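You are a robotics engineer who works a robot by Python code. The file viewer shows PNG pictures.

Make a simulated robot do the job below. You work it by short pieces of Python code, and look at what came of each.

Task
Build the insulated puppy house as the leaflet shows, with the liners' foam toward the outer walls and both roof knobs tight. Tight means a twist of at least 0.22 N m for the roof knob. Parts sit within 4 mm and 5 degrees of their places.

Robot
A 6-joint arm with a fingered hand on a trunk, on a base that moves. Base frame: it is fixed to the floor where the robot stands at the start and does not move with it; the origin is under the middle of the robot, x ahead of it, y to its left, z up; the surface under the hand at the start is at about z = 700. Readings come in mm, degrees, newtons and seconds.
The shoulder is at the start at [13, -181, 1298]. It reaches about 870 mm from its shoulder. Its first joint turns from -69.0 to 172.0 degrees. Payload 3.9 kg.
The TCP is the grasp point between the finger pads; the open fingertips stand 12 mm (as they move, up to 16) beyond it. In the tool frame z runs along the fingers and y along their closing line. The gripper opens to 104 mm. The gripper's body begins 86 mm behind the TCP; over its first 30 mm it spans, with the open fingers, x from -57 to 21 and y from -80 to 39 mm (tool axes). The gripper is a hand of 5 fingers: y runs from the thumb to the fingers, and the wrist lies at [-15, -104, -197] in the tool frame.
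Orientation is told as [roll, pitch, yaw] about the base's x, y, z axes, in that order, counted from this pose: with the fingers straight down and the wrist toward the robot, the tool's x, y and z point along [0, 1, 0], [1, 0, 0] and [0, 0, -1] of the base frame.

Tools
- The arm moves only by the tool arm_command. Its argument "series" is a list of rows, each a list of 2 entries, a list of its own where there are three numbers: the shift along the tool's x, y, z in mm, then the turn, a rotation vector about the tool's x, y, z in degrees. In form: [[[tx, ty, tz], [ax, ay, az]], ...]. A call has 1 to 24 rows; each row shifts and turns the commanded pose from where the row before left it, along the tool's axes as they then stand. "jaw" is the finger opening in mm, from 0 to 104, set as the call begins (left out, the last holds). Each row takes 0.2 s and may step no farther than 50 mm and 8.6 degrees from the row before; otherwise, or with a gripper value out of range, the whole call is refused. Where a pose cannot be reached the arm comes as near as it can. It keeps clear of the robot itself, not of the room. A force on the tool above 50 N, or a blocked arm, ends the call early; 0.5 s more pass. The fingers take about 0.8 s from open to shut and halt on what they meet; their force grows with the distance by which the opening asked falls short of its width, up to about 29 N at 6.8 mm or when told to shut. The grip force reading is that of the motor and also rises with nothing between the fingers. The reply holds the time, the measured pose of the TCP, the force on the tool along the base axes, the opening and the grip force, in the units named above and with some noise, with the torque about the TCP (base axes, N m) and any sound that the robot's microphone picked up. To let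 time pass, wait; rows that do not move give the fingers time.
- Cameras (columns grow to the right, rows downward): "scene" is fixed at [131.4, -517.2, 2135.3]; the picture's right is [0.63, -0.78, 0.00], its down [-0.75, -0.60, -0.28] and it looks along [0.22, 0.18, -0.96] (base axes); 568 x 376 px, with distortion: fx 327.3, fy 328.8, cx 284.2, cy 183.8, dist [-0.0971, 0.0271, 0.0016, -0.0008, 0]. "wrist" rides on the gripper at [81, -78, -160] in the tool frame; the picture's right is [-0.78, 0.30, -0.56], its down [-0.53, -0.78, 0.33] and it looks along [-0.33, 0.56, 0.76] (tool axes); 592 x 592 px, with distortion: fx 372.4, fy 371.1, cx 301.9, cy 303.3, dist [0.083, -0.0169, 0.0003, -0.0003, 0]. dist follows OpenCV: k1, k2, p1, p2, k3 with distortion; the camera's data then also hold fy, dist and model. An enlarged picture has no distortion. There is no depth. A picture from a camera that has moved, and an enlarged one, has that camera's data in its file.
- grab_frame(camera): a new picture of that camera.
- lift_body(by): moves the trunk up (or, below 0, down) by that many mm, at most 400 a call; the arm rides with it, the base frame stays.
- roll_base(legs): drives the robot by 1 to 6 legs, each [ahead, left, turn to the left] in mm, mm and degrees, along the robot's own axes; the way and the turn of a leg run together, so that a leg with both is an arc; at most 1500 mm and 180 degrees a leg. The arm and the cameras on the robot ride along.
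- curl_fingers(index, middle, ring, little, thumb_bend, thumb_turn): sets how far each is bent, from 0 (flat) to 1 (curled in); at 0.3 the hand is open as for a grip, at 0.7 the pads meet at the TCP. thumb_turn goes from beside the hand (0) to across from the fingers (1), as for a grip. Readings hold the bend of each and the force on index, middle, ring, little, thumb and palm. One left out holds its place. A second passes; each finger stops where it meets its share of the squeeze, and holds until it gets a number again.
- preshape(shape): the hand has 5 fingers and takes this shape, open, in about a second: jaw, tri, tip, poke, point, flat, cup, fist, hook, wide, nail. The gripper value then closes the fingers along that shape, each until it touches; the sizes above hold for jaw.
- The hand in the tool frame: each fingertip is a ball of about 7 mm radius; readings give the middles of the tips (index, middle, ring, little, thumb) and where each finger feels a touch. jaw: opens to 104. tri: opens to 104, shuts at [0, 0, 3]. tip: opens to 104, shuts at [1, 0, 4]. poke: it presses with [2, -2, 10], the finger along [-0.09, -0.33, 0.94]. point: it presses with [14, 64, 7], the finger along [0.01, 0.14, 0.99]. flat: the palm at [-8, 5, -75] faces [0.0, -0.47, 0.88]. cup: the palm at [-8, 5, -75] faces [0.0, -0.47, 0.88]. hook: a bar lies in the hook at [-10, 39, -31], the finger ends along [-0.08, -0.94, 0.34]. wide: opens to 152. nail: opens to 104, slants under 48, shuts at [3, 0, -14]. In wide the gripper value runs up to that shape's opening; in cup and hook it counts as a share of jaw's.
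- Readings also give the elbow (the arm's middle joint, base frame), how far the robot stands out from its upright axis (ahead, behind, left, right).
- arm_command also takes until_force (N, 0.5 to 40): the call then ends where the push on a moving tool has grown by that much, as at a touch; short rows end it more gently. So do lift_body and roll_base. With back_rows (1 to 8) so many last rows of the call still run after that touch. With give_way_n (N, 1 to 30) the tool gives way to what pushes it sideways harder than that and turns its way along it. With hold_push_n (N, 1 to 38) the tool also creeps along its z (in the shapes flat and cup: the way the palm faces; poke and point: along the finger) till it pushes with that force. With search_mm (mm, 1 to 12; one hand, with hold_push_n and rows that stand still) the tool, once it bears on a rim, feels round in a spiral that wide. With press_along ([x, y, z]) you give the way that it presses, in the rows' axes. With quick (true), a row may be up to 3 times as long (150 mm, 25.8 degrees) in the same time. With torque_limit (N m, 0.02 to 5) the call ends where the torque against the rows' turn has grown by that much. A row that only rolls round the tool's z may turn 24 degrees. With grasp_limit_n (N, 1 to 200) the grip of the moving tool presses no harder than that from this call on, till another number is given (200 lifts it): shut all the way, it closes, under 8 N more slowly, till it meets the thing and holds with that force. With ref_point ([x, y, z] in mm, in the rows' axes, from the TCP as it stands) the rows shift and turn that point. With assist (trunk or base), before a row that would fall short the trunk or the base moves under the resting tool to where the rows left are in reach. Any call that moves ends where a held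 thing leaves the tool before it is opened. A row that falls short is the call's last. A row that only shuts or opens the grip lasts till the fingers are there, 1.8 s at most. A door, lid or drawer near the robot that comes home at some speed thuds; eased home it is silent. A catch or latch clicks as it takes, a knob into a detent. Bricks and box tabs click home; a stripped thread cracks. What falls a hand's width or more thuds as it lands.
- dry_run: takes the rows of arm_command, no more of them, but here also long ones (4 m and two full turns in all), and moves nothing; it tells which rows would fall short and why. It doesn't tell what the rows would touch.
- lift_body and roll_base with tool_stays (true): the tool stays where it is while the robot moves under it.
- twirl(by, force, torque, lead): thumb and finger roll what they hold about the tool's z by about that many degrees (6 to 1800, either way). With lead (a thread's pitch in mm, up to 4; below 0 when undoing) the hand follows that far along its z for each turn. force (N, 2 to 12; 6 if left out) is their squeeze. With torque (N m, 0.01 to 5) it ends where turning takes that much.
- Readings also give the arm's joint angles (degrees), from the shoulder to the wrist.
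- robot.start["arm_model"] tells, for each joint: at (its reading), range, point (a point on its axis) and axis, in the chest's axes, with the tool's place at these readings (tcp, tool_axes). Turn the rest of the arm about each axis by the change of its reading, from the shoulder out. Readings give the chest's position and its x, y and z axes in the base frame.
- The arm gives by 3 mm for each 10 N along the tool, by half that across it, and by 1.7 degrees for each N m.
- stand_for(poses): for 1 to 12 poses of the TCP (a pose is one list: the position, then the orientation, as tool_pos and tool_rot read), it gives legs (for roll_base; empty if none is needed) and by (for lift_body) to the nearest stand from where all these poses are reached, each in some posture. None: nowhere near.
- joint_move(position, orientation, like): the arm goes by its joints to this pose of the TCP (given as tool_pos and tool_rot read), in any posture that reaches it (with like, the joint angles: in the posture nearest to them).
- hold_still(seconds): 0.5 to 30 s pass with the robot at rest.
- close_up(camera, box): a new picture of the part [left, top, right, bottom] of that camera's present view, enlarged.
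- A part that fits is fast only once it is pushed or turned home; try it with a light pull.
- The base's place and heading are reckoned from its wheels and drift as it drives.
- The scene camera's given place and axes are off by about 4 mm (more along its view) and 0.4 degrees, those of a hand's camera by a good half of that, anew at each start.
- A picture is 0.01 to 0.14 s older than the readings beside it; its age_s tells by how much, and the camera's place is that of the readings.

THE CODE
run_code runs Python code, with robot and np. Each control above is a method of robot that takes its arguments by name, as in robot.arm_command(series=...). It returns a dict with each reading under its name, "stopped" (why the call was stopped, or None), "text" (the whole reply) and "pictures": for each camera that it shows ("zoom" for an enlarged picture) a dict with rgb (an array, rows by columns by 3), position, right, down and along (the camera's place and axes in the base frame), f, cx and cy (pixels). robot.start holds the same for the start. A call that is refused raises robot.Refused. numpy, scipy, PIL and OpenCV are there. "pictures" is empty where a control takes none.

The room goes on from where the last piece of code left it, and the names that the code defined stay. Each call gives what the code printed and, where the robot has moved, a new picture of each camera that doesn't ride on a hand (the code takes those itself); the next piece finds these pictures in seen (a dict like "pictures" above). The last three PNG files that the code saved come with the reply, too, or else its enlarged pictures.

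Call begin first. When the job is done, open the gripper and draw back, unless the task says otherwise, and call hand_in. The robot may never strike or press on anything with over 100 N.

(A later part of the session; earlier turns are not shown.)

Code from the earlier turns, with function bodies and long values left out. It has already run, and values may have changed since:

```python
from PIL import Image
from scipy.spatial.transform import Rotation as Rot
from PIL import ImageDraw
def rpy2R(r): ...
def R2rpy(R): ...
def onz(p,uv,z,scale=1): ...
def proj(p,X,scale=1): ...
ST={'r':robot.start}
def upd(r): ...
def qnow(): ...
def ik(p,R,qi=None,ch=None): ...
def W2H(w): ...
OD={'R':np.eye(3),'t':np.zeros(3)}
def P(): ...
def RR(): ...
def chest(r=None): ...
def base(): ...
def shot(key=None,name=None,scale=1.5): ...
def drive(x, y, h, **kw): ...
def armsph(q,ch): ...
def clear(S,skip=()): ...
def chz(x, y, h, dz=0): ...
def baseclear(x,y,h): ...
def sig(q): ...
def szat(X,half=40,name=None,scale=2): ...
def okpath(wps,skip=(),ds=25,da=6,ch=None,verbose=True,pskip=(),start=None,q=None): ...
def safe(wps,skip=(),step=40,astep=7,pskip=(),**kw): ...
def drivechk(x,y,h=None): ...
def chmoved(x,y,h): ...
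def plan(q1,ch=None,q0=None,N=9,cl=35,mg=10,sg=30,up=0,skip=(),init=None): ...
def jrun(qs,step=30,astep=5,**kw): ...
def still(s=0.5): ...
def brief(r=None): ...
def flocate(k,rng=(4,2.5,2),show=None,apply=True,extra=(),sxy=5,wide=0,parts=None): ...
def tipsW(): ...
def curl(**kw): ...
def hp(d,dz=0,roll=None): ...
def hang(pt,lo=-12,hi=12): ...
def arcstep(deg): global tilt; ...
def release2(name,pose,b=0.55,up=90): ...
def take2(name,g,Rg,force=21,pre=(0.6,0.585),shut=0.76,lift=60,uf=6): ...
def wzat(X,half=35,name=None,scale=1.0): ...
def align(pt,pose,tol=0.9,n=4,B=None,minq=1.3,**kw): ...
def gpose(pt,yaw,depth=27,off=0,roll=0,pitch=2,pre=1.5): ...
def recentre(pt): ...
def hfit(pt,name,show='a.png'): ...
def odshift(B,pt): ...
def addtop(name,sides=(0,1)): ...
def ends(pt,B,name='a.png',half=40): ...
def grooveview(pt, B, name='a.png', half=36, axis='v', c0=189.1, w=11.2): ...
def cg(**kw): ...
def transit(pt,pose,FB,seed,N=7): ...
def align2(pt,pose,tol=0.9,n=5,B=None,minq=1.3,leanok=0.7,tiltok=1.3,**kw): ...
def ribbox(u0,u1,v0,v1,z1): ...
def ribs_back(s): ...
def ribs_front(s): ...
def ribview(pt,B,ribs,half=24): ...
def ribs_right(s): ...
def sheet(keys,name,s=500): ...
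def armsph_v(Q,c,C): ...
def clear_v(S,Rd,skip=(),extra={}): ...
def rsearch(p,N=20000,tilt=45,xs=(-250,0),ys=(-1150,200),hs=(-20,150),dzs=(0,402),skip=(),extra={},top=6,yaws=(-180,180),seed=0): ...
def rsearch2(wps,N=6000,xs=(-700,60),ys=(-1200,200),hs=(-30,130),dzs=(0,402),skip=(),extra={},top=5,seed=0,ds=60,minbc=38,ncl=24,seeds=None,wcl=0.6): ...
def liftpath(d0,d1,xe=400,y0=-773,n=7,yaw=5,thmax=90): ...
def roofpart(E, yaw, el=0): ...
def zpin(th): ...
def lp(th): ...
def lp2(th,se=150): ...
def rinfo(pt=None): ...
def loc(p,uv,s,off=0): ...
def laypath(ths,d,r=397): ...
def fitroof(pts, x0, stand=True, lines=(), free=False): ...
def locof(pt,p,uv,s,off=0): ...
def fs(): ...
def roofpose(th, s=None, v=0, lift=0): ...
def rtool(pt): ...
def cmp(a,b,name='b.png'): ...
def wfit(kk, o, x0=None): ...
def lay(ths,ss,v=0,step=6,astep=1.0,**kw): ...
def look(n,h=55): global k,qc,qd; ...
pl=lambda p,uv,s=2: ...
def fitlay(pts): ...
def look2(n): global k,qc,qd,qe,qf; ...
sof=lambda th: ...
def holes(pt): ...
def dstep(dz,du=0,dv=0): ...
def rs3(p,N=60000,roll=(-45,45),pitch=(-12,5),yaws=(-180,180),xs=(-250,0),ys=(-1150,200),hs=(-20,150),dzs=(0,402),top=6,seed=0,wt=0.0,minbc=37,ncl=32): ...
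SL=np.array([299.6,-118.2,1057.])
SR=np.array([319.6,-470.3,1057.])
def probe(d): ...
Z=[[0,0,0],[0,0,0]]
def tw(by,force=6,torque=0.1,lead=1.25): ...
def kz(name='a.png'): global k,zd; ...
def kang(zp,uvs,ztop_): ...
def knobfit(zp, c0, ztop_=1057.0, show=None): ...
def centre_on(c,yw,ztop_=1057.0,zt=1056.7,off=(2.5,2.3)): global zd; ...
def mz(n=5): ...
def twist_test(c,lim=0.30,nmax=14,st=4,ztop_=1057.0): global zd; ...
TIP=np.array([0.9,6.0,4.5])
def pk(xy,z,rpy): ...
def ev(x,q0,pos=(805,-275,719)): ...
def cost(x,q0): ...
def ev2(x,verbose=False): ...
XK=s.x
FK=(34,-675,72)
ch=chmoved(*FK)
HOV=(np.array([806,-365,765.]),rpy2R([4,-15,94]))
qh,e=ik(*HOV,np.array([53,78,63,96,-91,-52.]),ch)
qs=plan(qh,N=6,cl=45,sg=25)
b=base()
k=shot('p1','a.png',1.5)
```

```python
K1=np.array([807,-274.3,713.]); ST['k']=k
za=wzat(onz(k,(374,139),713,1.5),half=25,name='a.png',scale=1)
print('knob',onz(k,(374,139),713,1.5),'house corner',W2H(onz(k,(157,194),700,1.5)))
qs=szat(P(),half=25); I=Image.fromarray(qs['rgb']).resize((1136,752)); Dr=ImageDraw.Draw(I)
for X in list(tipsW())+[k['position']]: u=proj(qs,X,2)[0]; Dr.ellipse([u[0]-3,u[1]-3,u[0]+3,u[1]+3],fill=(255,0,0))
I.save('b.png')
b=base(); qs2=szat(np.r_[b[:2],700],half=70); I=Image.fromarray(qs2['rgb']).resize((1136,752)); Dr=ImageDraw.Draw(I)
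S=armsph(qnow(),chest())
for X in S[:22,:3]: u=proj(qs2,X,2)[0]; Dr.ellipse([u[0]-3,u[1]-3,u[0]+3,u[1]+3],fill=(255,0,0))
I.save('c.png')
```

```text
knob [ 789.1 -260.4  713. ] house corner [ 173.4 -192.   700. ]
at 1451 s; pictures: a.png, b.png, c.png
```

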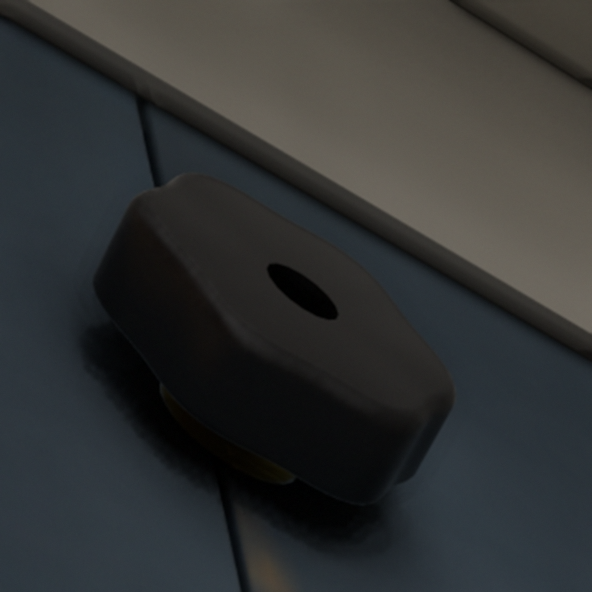

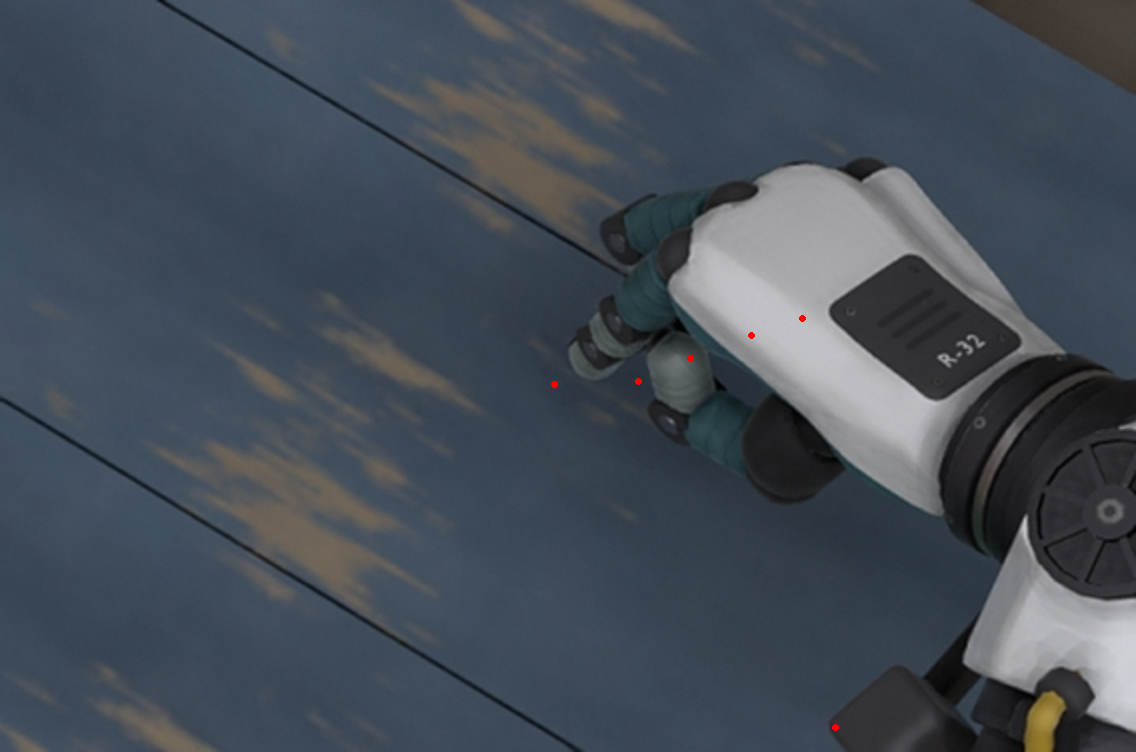

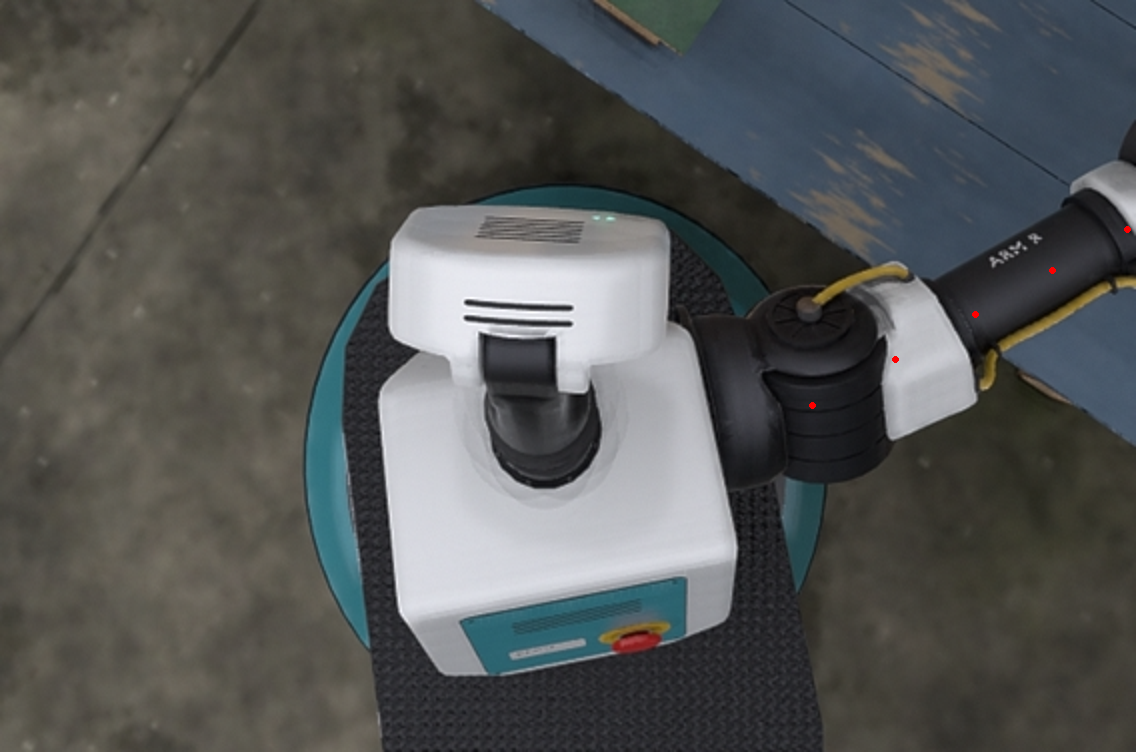

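```python
t0_=tipsW()[0]; t1=onz(qs,(592,357),t0_[2],2); print(t1-t0_)
K1=np.array([805,-275,717.5]); c=onz(za,(302,291),717.5); print(K1-c)
sh=S[0,:3]; print(onz(qs2,(826,385),sh[2],2)-sh)
OD['t']=OD['t']+np.r_[((t1-t0_)[:2]+(K1-c)[:2])/2,0]; print(base())
drivechk(28,-678,50)
drive(24,-680,base()[2]); print(baseclear(*base()))
drivechk(*base()[:2],62); drive(*base()[:2],62); still(0.5)
k=shot('p2','a.png',1.5); ST['k']=k; za=wzat(K1,half=30,name='b.png',scale=1)
```

```text
[14.3 -4.2 -0. ]
[18.2 -4.6  0. ]
[16.1  0.5 -0. ]
[ -49.5 -695.7   49.7]
drive: arm 83 grey 8 part 1000000000  base 43
t 1452.8 W [ 865.1 -684.2  760.7] H [ 367.3 -419.6  760.7] rpy [  4.2 -14.9  71.8] F [-0.5  0.1 -0.9] M [0.01, 0.02, -0.01] open 0.2 g 0.1  
base [  26.6 -678.2   49.8] stands out [573.0, 316.0, 291.0, 784.0]
44.543200581899384
drive: arm 87 table 29 part 1000000000  base 45
t 1454.1 W [ 847.8 -510.9  761.4] H [ 359.4 -245.6  761.4] rpy [  4.1 -14.7  83.8] F [ 0.2 -0.3 -0.2] M [0.01, 0.02, 0.0] open 0.2 g 0.0  
base [  25.1 -680.    61.7] stands out [573.0, 324.0, 296.0, 784.0]
at 1455 s; pictures: scene, a.png, b.png
```

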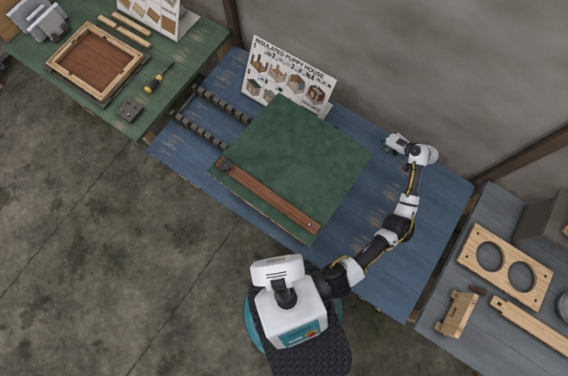

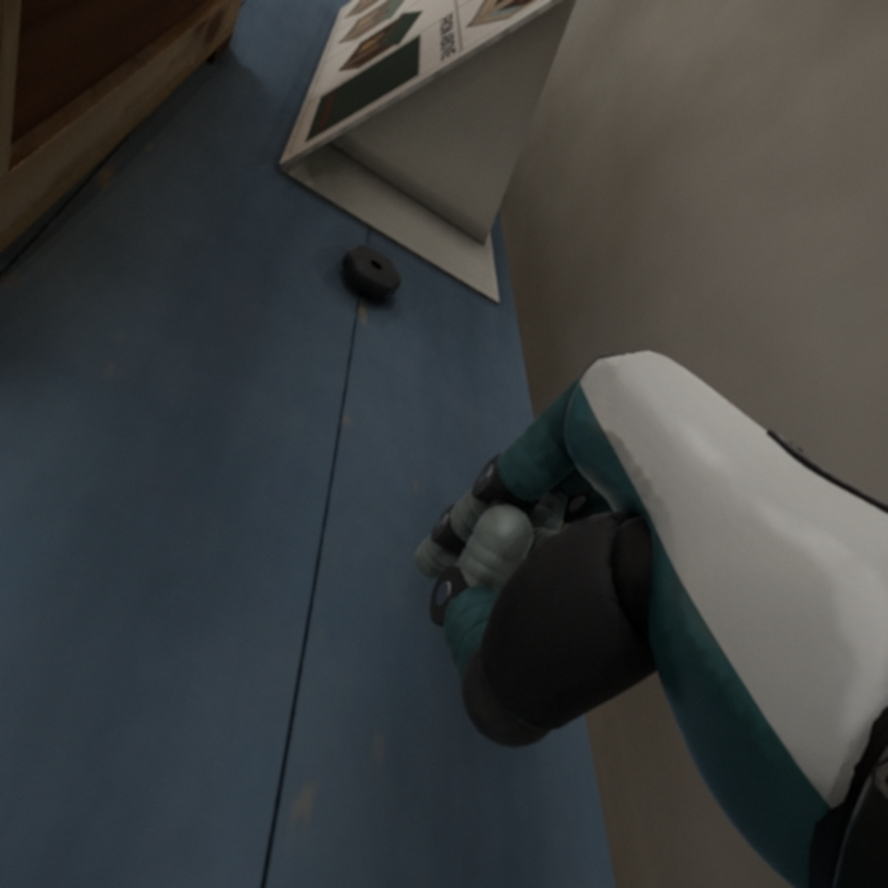

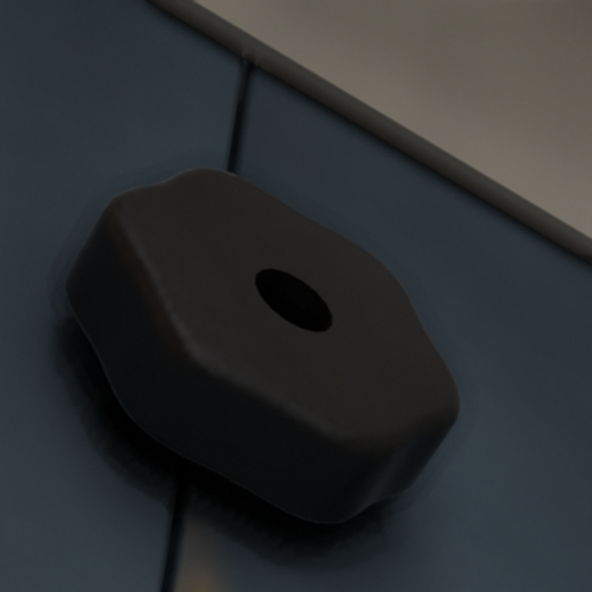

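```python
c=onz(za,(293,300),717.5); print(K1-c); b=base()
for dx,dy,h in ((0,0,72),(6,0,72),(10,3,72),(10,3,70),(6,10,70)):
    print(dx,dy,h,'bc %.0f'%baseclear(b[0]+dx,b[1]+dy,h),'cost %.0f'%ev2(np.r_[b[0]+dx,b[1]+dy,h,384,XK[4:]]))
drivechk(b[0]+8,b[1]+3,71.5)
```

```text
[1.2 1.1 0. ]
0 0 72 bc 53 cost -22
6 0 72 bc 47 cost -27
10 3 72 bc 43 cost -26
10 3 70 bc 41 cost -23
6 10 70 bc 44 cost -26
drive: arm 40 roof 13 part 1000000000  base 39
at 1455 s; pictures: none, as the robot has not moved
```

```python
drive(b[0]+6,b[1],b[2]); drive(*base()[:2],72,until_force=8); still(0.5)
k=shot('p3','a.png',1.5); ST['k']=k; za=wzat(K1,half=30,name='b.png',scale=1)
qs=szat(np.array([720,-480,900]),half=50); I=Image.fromarray(qs['rgb']).resize((1136,752)); Dr=ImageDraw.Draw(I); S=armsph(qnow(),chest())
for X in S[:22,:3]: u=proj(qs,X,2)[0]; Dr.ellipse([u[0]-3,u[1]-3,u[0]+3,u[1]+3],fill=(255,0,0))
I.save('c.png'); print(qnow(),clear(S))
```

```text
t 1455.2 W [ 855.8 -511.9  759.4] H [ 367.4 -247.1  759.4] rpy [  4.2 -14.7  83.7] F [-0.3  0.1 -0.4] M [0.01, 0.01, 0.02] open 0.2 g 0.0  
base [  33.2 -676.9   61.7] stands out [574.0, 324.0, 296.0, 786.0]
t 1457.2 W [ 812.4 -369.   760.7] H [ 331.8 -102.   760.7] rpy [  4.1 -14.6  94. ] F [ 0.   0.  -0.3] M [-0.01, -0.03, -0.01] open 0.2 g 0.0  
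base [  32.1 -681.9   71.9] stands out [574.0, 325.0, 291.0, 783.0]
[ 56.6  72.9  57.7 100.1 -80.8 -49.6] (38.61576369430411, 'roof', 13)
at 1458 s; pictures: scene, a.png, b.png, c.png
```

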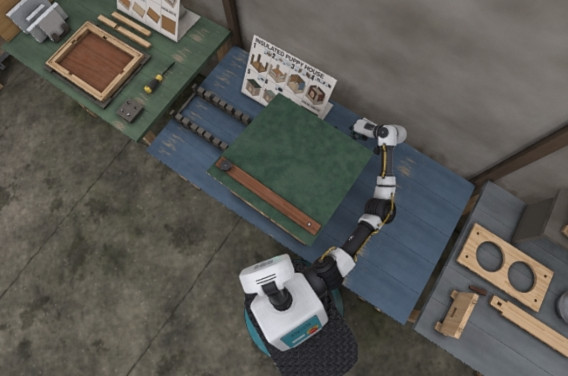

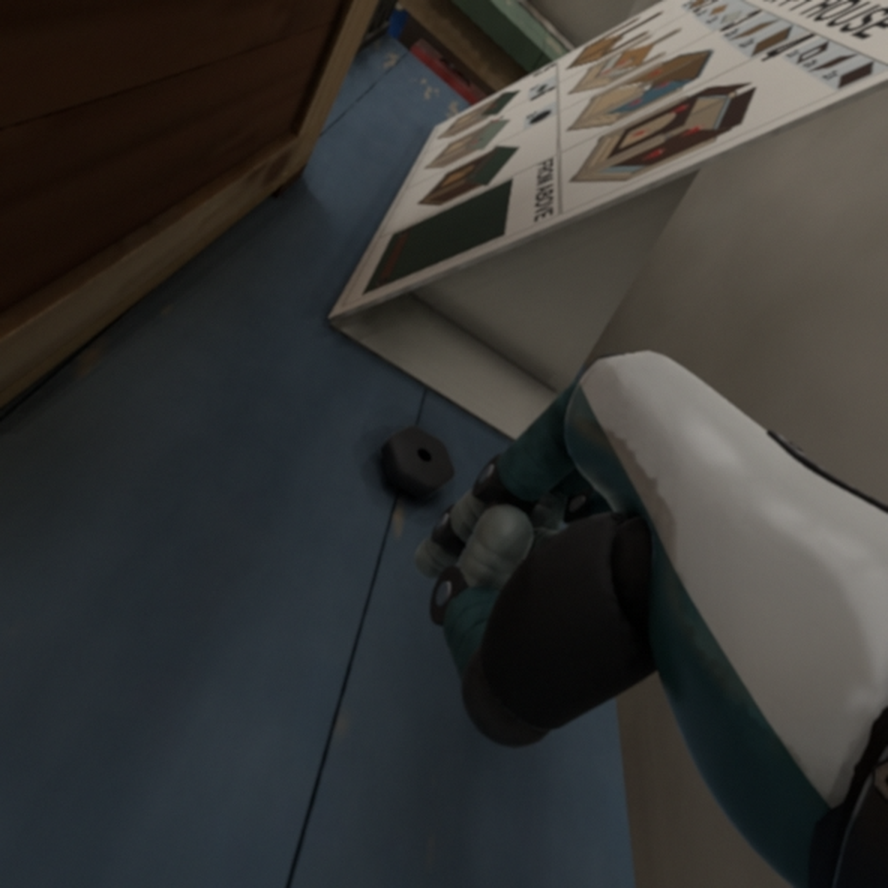

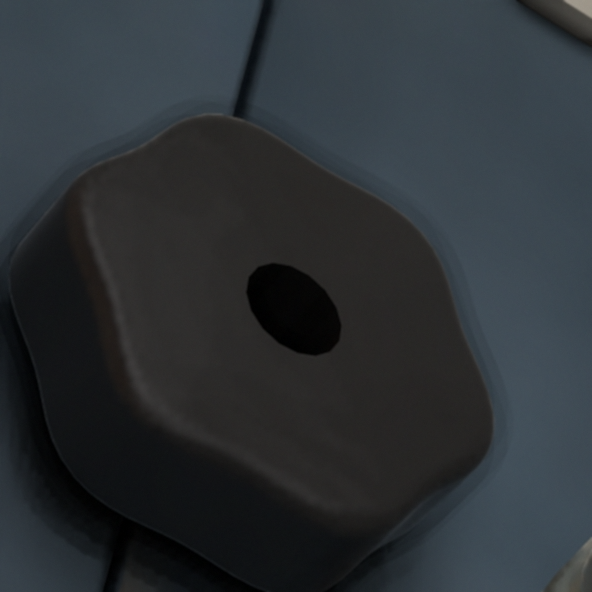

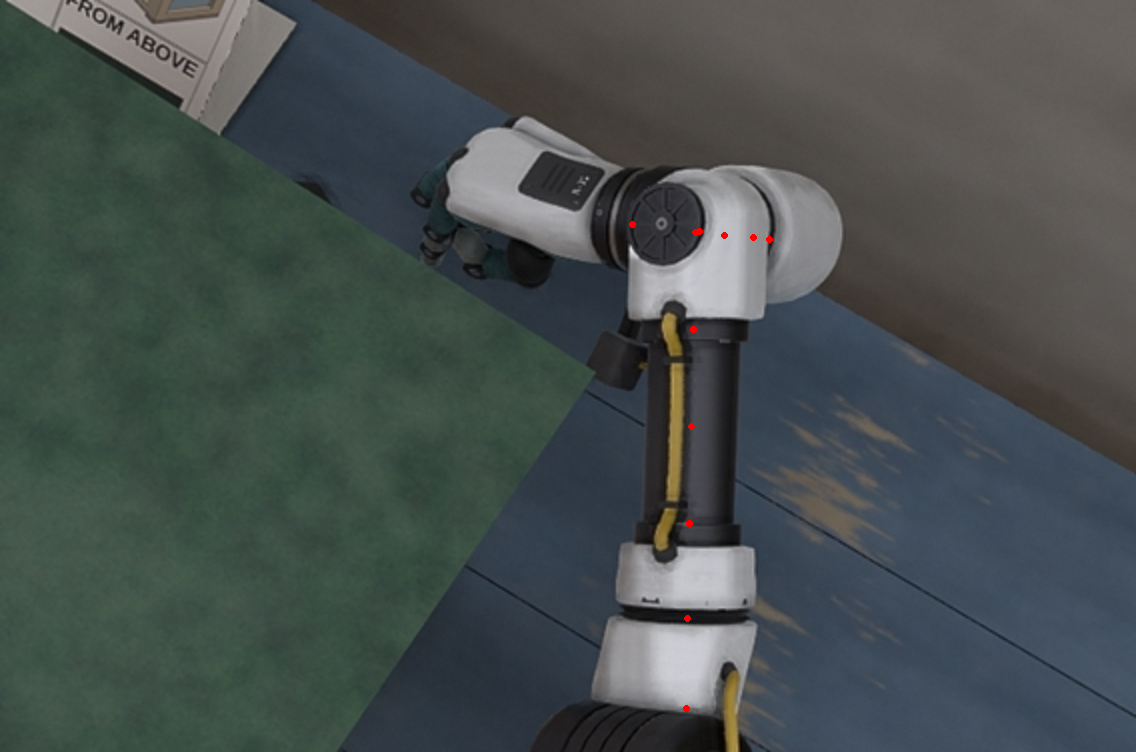

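```python
brief()
print(P(), R2rpy(RR()), qnow(), base())
print(XK, K1, SR, SL)
```

```text
t 1457.7 W [ 812.4 -369.4  760.7] H [ 331.8 -102.4  760.7] rpy [  4.2 -14.8  93.8] F [1. 1. 0.] M [-0.05, -0.01, 0.0] open 0.2 g 0.0  
   !! mean force: [-0.13, -0.03, -0.02]
[ 812.4 -369.4  760.7] [  4.2 -14.8  93.8] [ 56.6  72.9  57.7 100.1 -80.8 -49.6] [  32.1 -681.9   71.9]
[  34.4 -675.4   71.7  381.6    9.8  -32.4   84.5  101.9] [ 805.  -275.   717.5] [ 319.6 -470.3 1057. ] [ 299.6 -118.2 1057. ]
at 1458 s; pictures: none, as the robot has not moved
```

```python
k=shot('p4','/tmp/a.png',1.5); ST['k']=k
za=wzat(K1,45,'/tmp/b.png',1.0)
print(proj(k,K1), onz(za,(296,296),717.5))
zs=szat(np.array([800,-330,720.]),45,'/tmp/c.png',2)
print(tipsW())
```

```text
[[283.6 302. ]] [ 804.6 -275.3  717.5]
[[ 809.  -368.9  757.5]
 [ 826.2 -384.3  804. ]
 [ 842.2 -387.5  810.2]
 [ 855.  -390.8  816.1]
 [ 810.7 -382.5  800. ]]
at 1458 s; pictures: a.png, b.png, c.png
```

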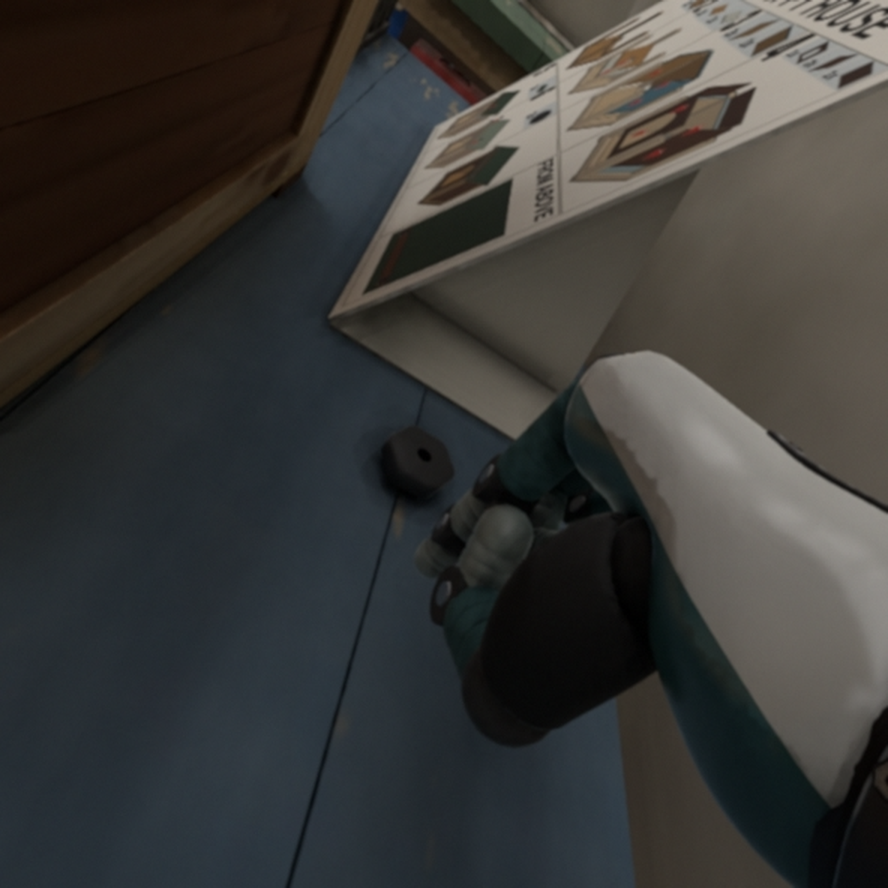

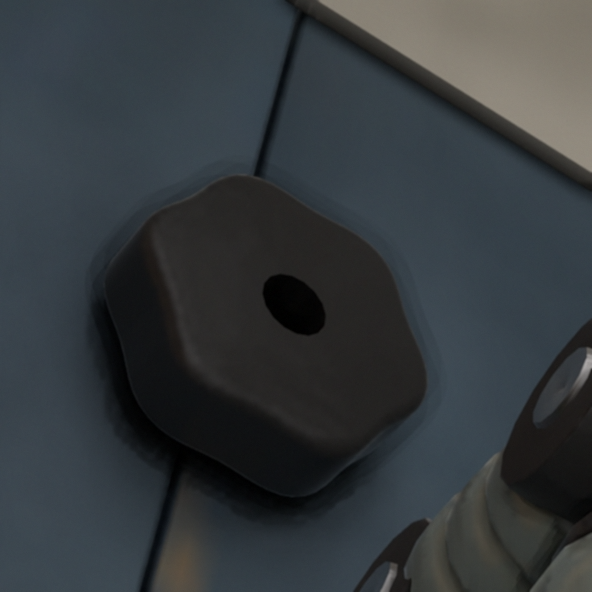

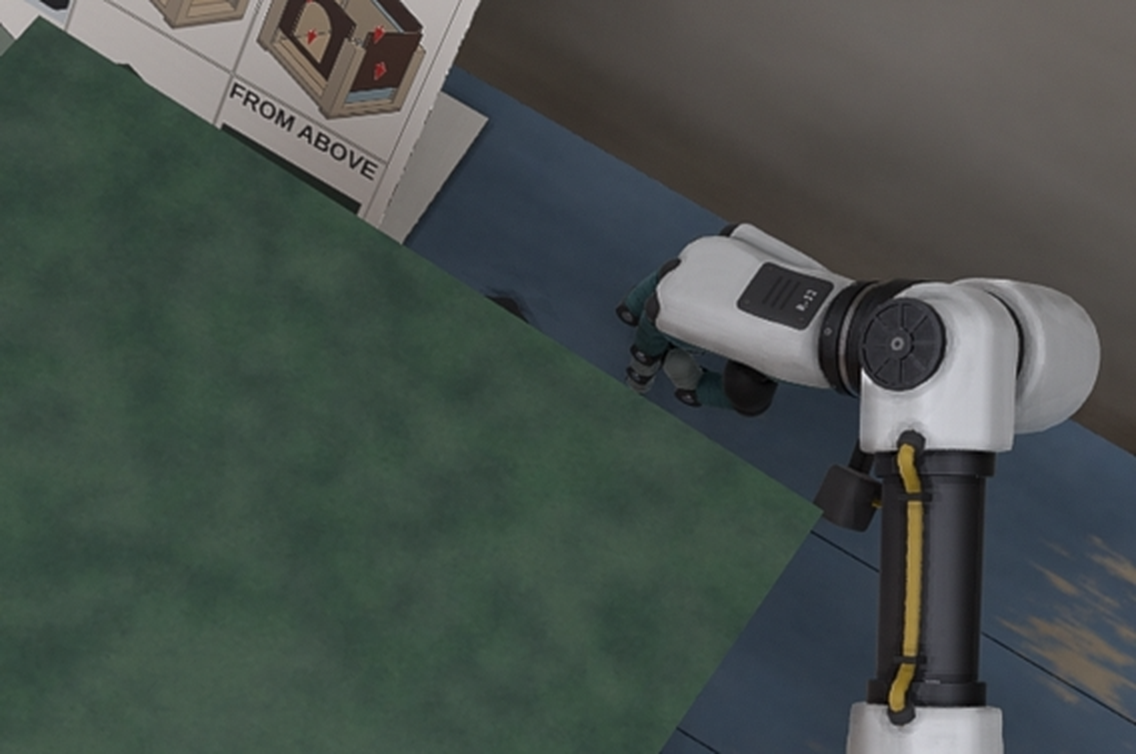

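```python
K1m=onz(za,(294,305),717.5); print(K1m)
rA=[10,-32,85]
p,R=pk(K1m[:2],748,rA)
okpath([(p,R)])
```

```text
[ 804.8 -276.9  717.5]
  check: margin 33 err 0 sig 37 dq 5 arm 29 postBR 13  q [ 57.  66.  54. 109. -65. -52.]
at 1458 s; pictures: none, as the robot has not moved
```

```python
safe([(p,R)],step=15,astep=3); still(); brief(); print(tipsW()[0])
k=shot('p5','/tmp/a.png',1.5); ST['k']=k
za=wzat(K1m+[0,0,12],50,'/tmp/b.png',1.0)
zs=szat(np.array([780,-380,850.]),60,'/tmp/c.png',2)
```

```text
check: margin 33 err 0 sig 37 dq 5 arm 29 postBR 13  q [ 57.  66.  54. 109. -65. -52.]
t 1459.7 W [ 804.8 -285.2  749. ] H [328.8 -17.9 749. ] rpy [ 10.  -31.7  85.4] F [-0.2 -0.2 -0.2] M [0.01, 0.0, 0.02] open 0.2 g 0.0  
t 1460.2 W [ 804.  -284.8  747.6] H [328.1 -17.4 747.6] rpy [ 10.  -31.7  85.4] F [ 0.3  0.6 -0.8] M [-0.04, 0.01, -0.03] open 0.2 g 0.2  
   !! mean force: [-0.05, -0.17, 0.15]
[ 800.5 -283.   745.1]
at 1460 s; pictures: scene, a.png, b.png, c.png
```

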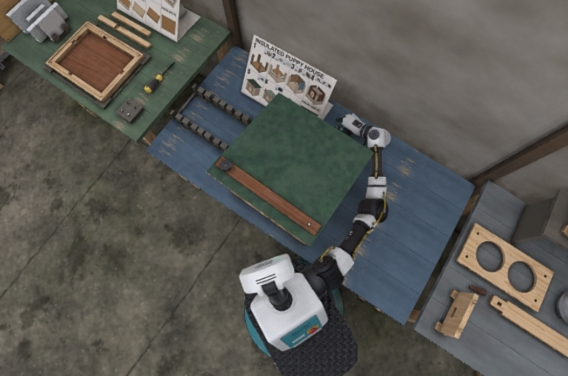

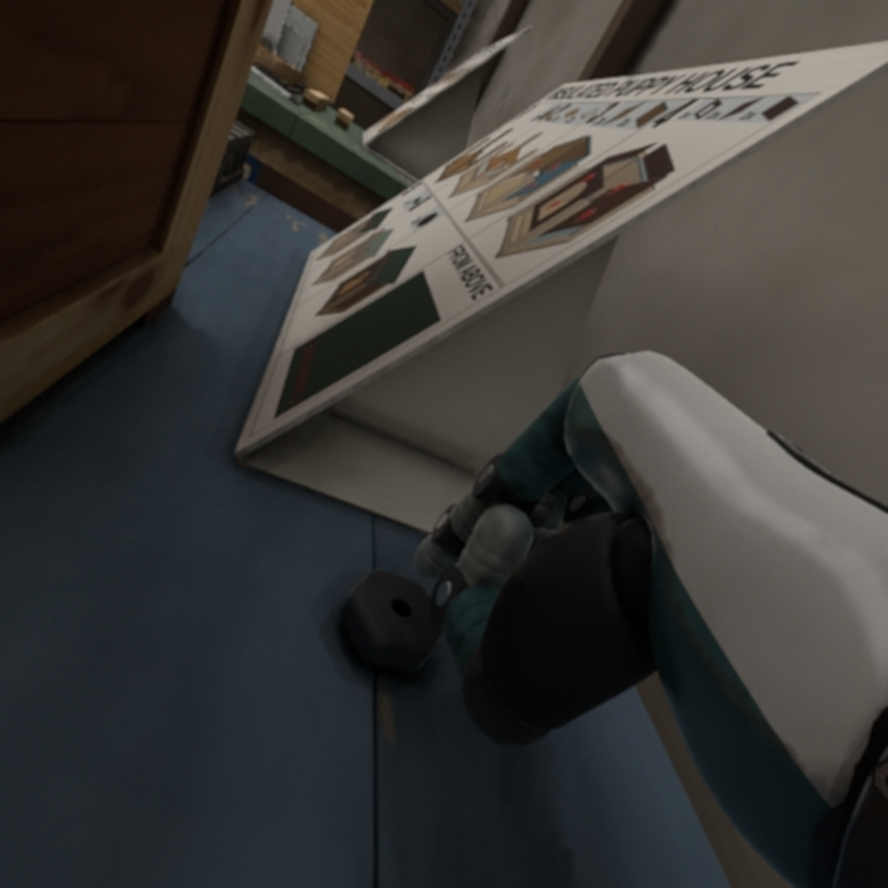

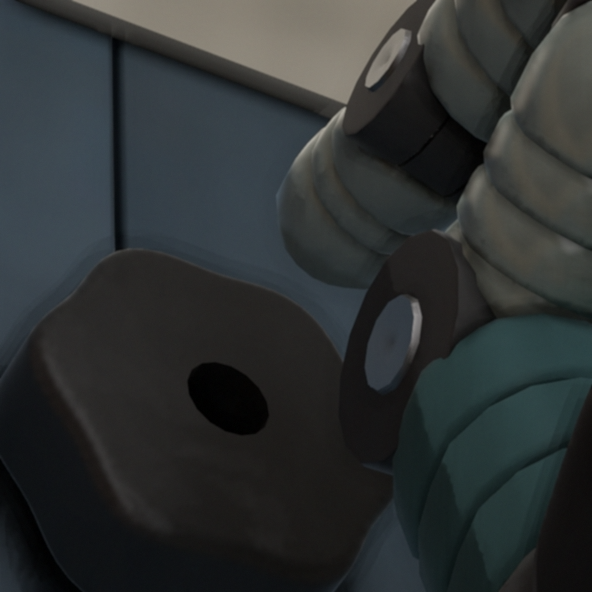

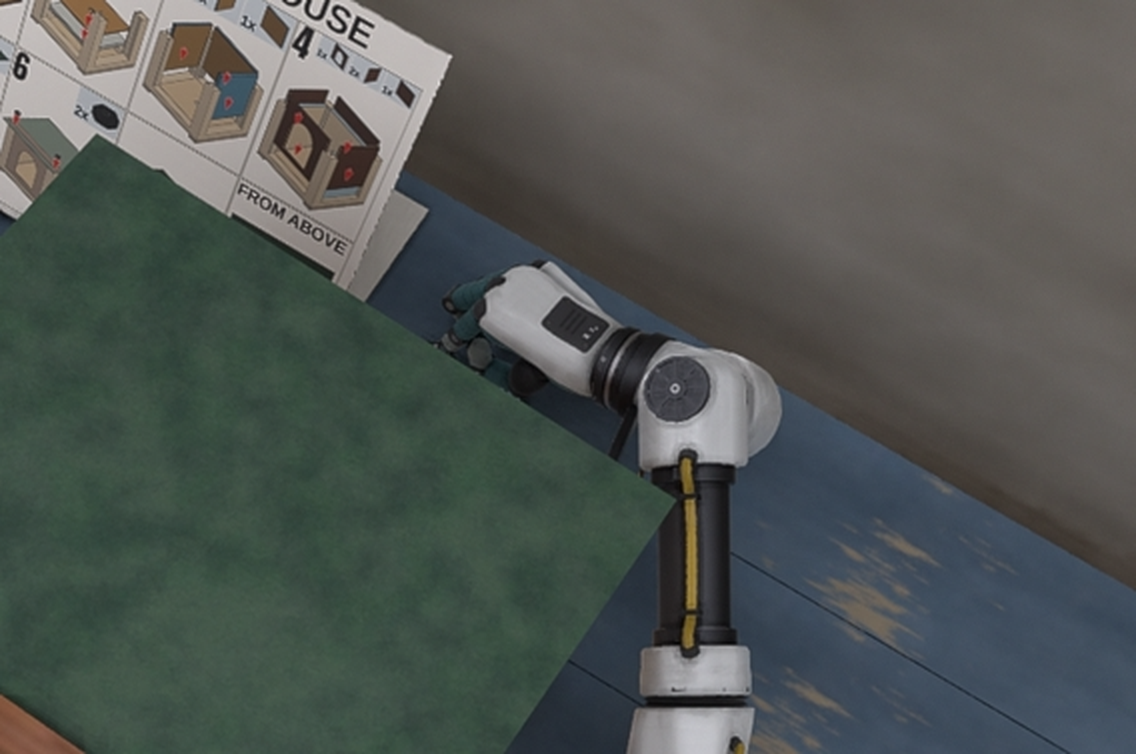

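```python
print(RR().T@(tipsW()[0]-P()))
print(ST.keys())
K1b=onz(za,(228,398),717.5); print('knob',K1b)
print('tip px by reading',proj(za,tipsW()[0]),'by TIP',proj(za,P()+RR()@TIP))
print(robot.hold_still(seconds=0.5)['text'])
```

```text
[ 3.1 -0.1  3.5]
dict_keys(['r', 'q', 'k', 'z'])
knob [ 803.7 -278.9  717.5]
tip px by reading [[341.9 209. ]] by TIP [[376.7 162.6]]
time_s: 1460.7
tool_pos: [792.2, -177.6, 747.6]
tool_rot: [10.0, -31.7, 89.7]
wrist_force: [-0.7, -1.1, -0.5]
mean force: [0.13, 0.11, 0.1]
moment: [0.0, -0.01, 0.02]
opening: 0.2
grasp_force: 0.0
shape: poke
bend: [0.71, 0.93, 0.95, 0.96, 1.0, 1.0]
finger forces: [0.0, 0.1, 0.1, 0.0, 0.0, 0.1]
fingertips: [[3.1, -0.1, 3.5], [-9.4, -4.2, -46.7], [-24.6, -6.8, -54.9], [-36.6, -9.2, -62.6], [5.6, -2.5, -41.0]]
joint angles: [55.0, 66.6, 0.0, 56.4, 109.8, -64.1, -50.7]
elbow: [577.0, -544.8, 845.2]
trunk travel left (down, up): [-75.0, 382.0]
robot x, y, heading: [52.0, -631.0, 76.2]
stands out: [643.0, 325.0, 291.0, 758.0]
chest position: [74.8, -559.9, 952.0]
chest axes: [[0.2188, 0.9024, -0.3713], [-0.9714, 0.2374, 0.0046], [0.0924, 0.3597, 0.9285]]
stops so far: 1
at 1461 s; pictures: scene
```

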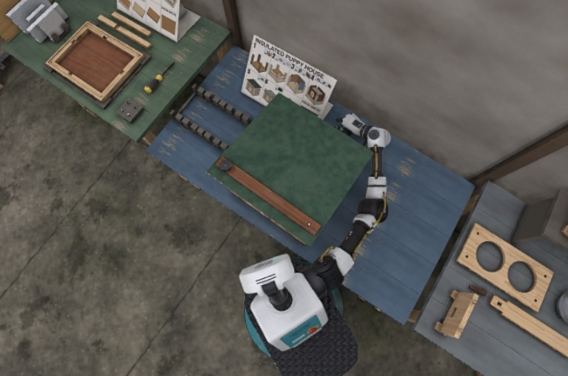

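```python
TIP=np.array([3.1,-0.1,3.5])
p,R=pk([803.9,-278.3],731,rA)
safe([(p,R)],step=8,astep=3); still(); print(tipsW()[0])
k=shot('p6',None,1.5); ST['k']=k
za=wzat(K1b+[0,0,5],50,'/tmp/b.png',1.0)
print('tip px',proj(za,tipsW()[0]),'below tip',proj(za,np.r_[tipsW()[0][:2],717.5]))
```

```text
check: margin 49 err 0 sig 47 dq 3 arm 26 postBR 13  q [ 59.  64.  51. 107. -66. -54.]
t 1462.1 W [ 805.9 -278.6  735.1] H [330.3 -11.3 735.1] rpy [  9.6 -32.1  85.1] F [ 0.1 -0.7  0.3] M [0.01, 0.0, 0.02] open 0.2 g 0.0  
[ 802.7 -276.9  732.5]
tip px [[344.5 202.1]] below tip [[262.1 317.6]]
at 1463 s; pictures: scene, b.png
```

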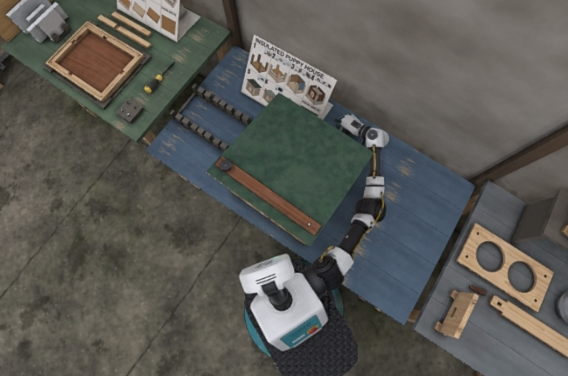

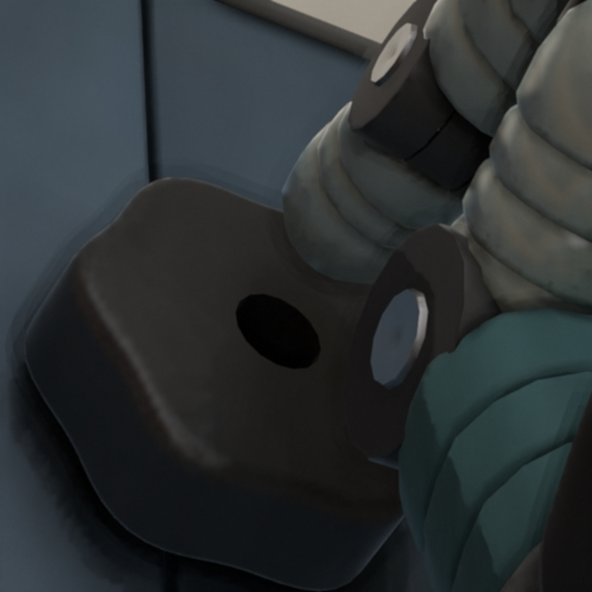

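```python
K1c=onz(za,(278,331),717.5); d=K1c-tipsW()[0]; print(K1c,d)
```

```text
[ 804.3 -277.8  717.5] [  1.6  -0.9 -15. ]
at 1463 s; pictures: none, as the robot has not moved
```

```python
def stp(d,n=1,hold=5):
    R=RR(); rows=[[[float(x) for x in R.T@np.array(d,float)/n],[0,0,0]]]*n+[[[0,0,0],[0,0,0]]]*hold
    r=upd(robot.arm_command(series=rows)); f=OD['R']@np.array(r['mean force'])
    print('  tip',tipsW()[0],'F',f.round(2),'ff',r['finger forces'][0],r['stopped'] or ''); return f,r
f,r=stp([1.4,-0.5,-5],2)
for i in range(8):
    f,r=stp([0,0,-1])
    if f[2]>1.2 or r['finger forces'][0]>1.2: break
k=shot('p6',None,1.5); ST['k']=k
za=wzat(K1c+[0,0,0],50,'/tmp/b.png',1.0)
```

```text
tip [ 802.1 -276.4  728.4] F [-0.1  0.1 -0.1] ff 0.0 
  tip [ 803.4 -277.9  726.7] F [-0.2 -0.2  0.1] ff 0.0 
  tip [ 804.4 -277.2  724.1] F [ 0.2 -0.2 -0.1] ff 0.0 
  tip [ 803.5 -277.6  724.1] F [-0.   0.2  0. ] ff 0.0 
  tip [ 804.3 -277.9  723.2] F [0.1 0.3 0.2] ff 0.0 
  tip [ 804.6 -277.5  723.3] F [-0.1 -0.1 -0. ] ff 0.4 
  tip [ 804.5 -277.3  723.2] F [0.2 0.2 0.6] ff 0.5 
  tip [ 805.2 -278.4  722.3] F [-0.1 -0.4  1.9] ff 2.3
at 1473 s; pictures: scene, b.png
```

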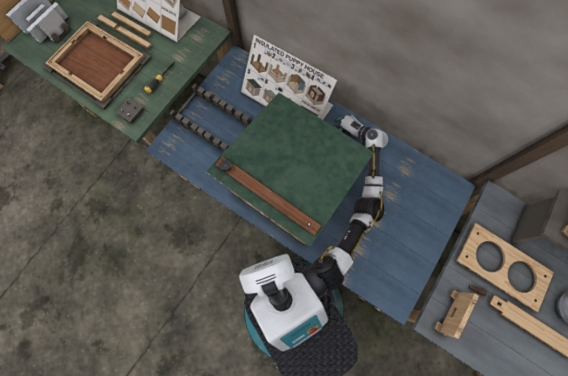

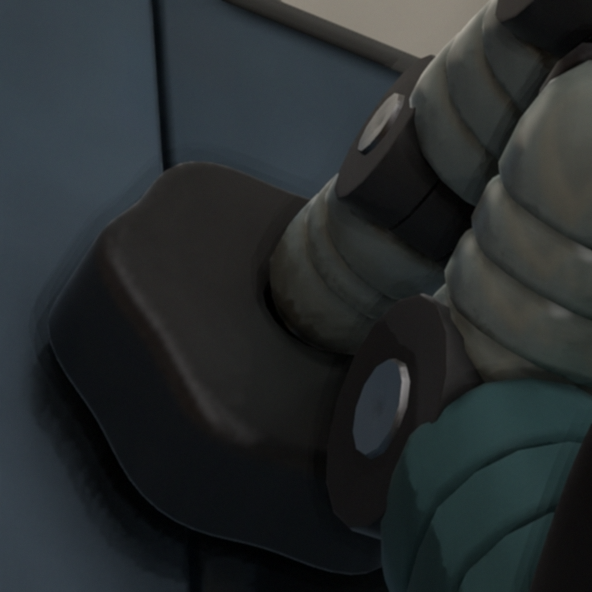

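```python
f,r=stp([0,-15,0],5)
k=shot('p6',None,1.5); ST['k']=k
za=wzat(np.r_[tipsW()[0][:2],717.5],55,'/tmp/b.png',1.0)
```

```text
tip [ 804.2 -293.1  722. ] F [0.2 0.4 2. ] ff 2.3
at 1476 s; pictures: scene, b.png
```

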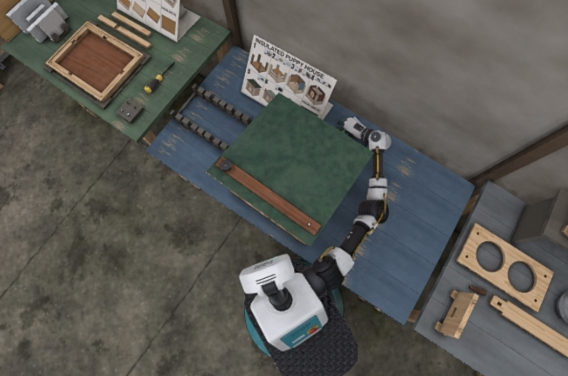

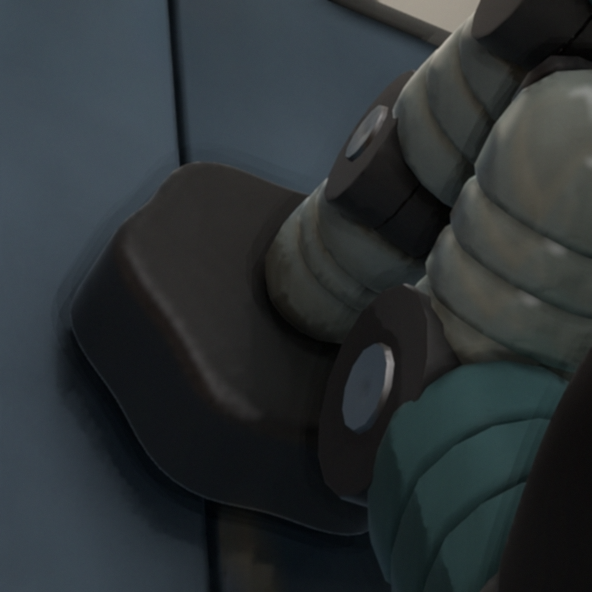

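```python
def dragto(xy,rpy,dz=0,n=10):
    R0=RR(); R1=rpy2R(rpy); t=tipsW()[0]
    pe,_=pk(xy,t[2]+dz,rpy)
    if not okpath([(pe,R1)]): raise Exception('no')
    d=np.r_[np.array(xy)-t[:2],dz]/n; rv=Rot.from_matrix(R0.T@R1).as_rotvec()/n; dR=Rot.from_rotvec(rv).as_matrix(); rows=[]; R=R0
    for i in range(n):
        rows.append([[float(x) for x in R.T@d],[float(x) for x in np.degrees(rv)]]); R=R@dR
    r=upd(robot.arm_command(series=rows+[Z]*5,ref_point=[float(x) for x in TIP]))
    f=OD['R']@np.array(r['mean force']); print('  tip',tipsW()[0],'rpy',R2rpy(RR()),'F',f.round(2),'ff',r['finger forces'][0],r['stopped'] or ''); return f,r
def rp(y):
    s=np.clip((-y-278)/(425-278),0,1); return np.array(rA)*(1-s)+np.array([0,0,102])*s
f,r=dragto([805,-320],rp(-320))
k=shot('p6',None,1.5); ST['k']=k
za=wzat(np.r_[tipsW()[0][:2],717.5],55,'/tmp/b.png',1.0)
```

```text
check: margin 41 err 0 sig 43 dq 6 arm 27 table 29  q [ 59.  66.  51. 101. -74. -53.]
  tip [ 806.2 -319.3  722. ] rpy [  7.3 -22.9  89.7] F [-0.2 -0.3  3.1] ff 3.9
at 1479 s; pictures: scene, b.png
```

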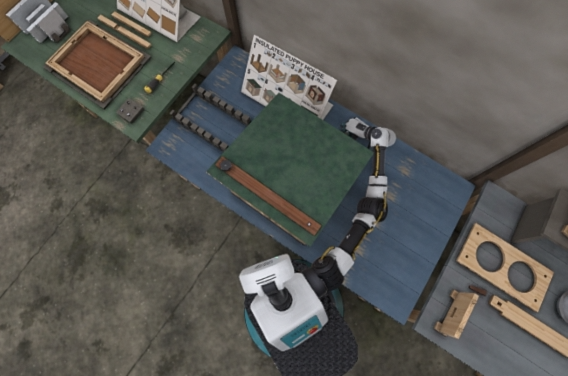

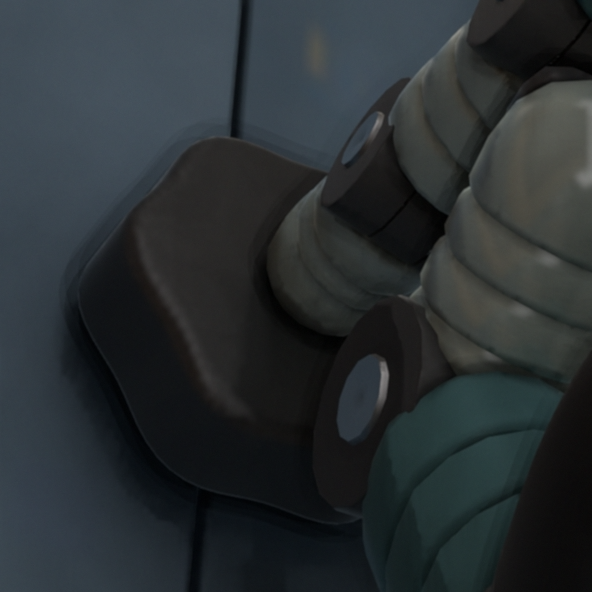

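```python
for y in (-345,-370,-397,-425):
    dz=float(np.clip((f[2]-2.0)*0.45,-1,1.2))
    f,r=dragto([805,y],rp(y),dz)
    if r['stopped'] or f[2]<0.4 or f[2]>6: break
k=shot('p6','/tmp/a.png',1.2); ST['k']=k
za=wzat(np.r_[tipsW()[0][:2],717.5],55,'/tmp/b.png',1.0)
```

```text
check: margin 36 err 0 sig 41 dq 2 arm 37 postBR 13  q [ 59.  68.  53.  98. -79. -53.]
  tip [ 805.  -343.9  722.8] rpy [  5.7 -17.7  92.6] F [ 0.1 -0.2  1.5] ff 1.7 
  check: margin 33 err 0 sig 39 dq 2 arm 42 postBR 13  q [ 58.  69.  54.  95. -82. -54.]
  tip [ 804.1 -372.8  723.9] rpy [  3.3 -11.8  95.2] F [0.1 0.7 2.7] ff 2.3 
  check: margin 29 err 0 sig 37 dq 3 arm 45 roof 13  q [ 56.  72.  57.  94. -86. -55.]
  tip [ 805.4 -398.1  724.6] rpy [ 2.2 -6.3 98.9] F [-0.1  1.3  5.3] ff 3.7 
  check: margin 27 err 0 sig 34 dq 3 arm 41 roof 14  q [ 52.  74.  60.  93. -88. -56.]
  tip [ 805.4 -419.1  724.8] rpy [ -0.    0.1 102.2] F [0.1 0.8 2.9] ff 3.5
at 1492 s; pictures: scene, a.png, b.png
```

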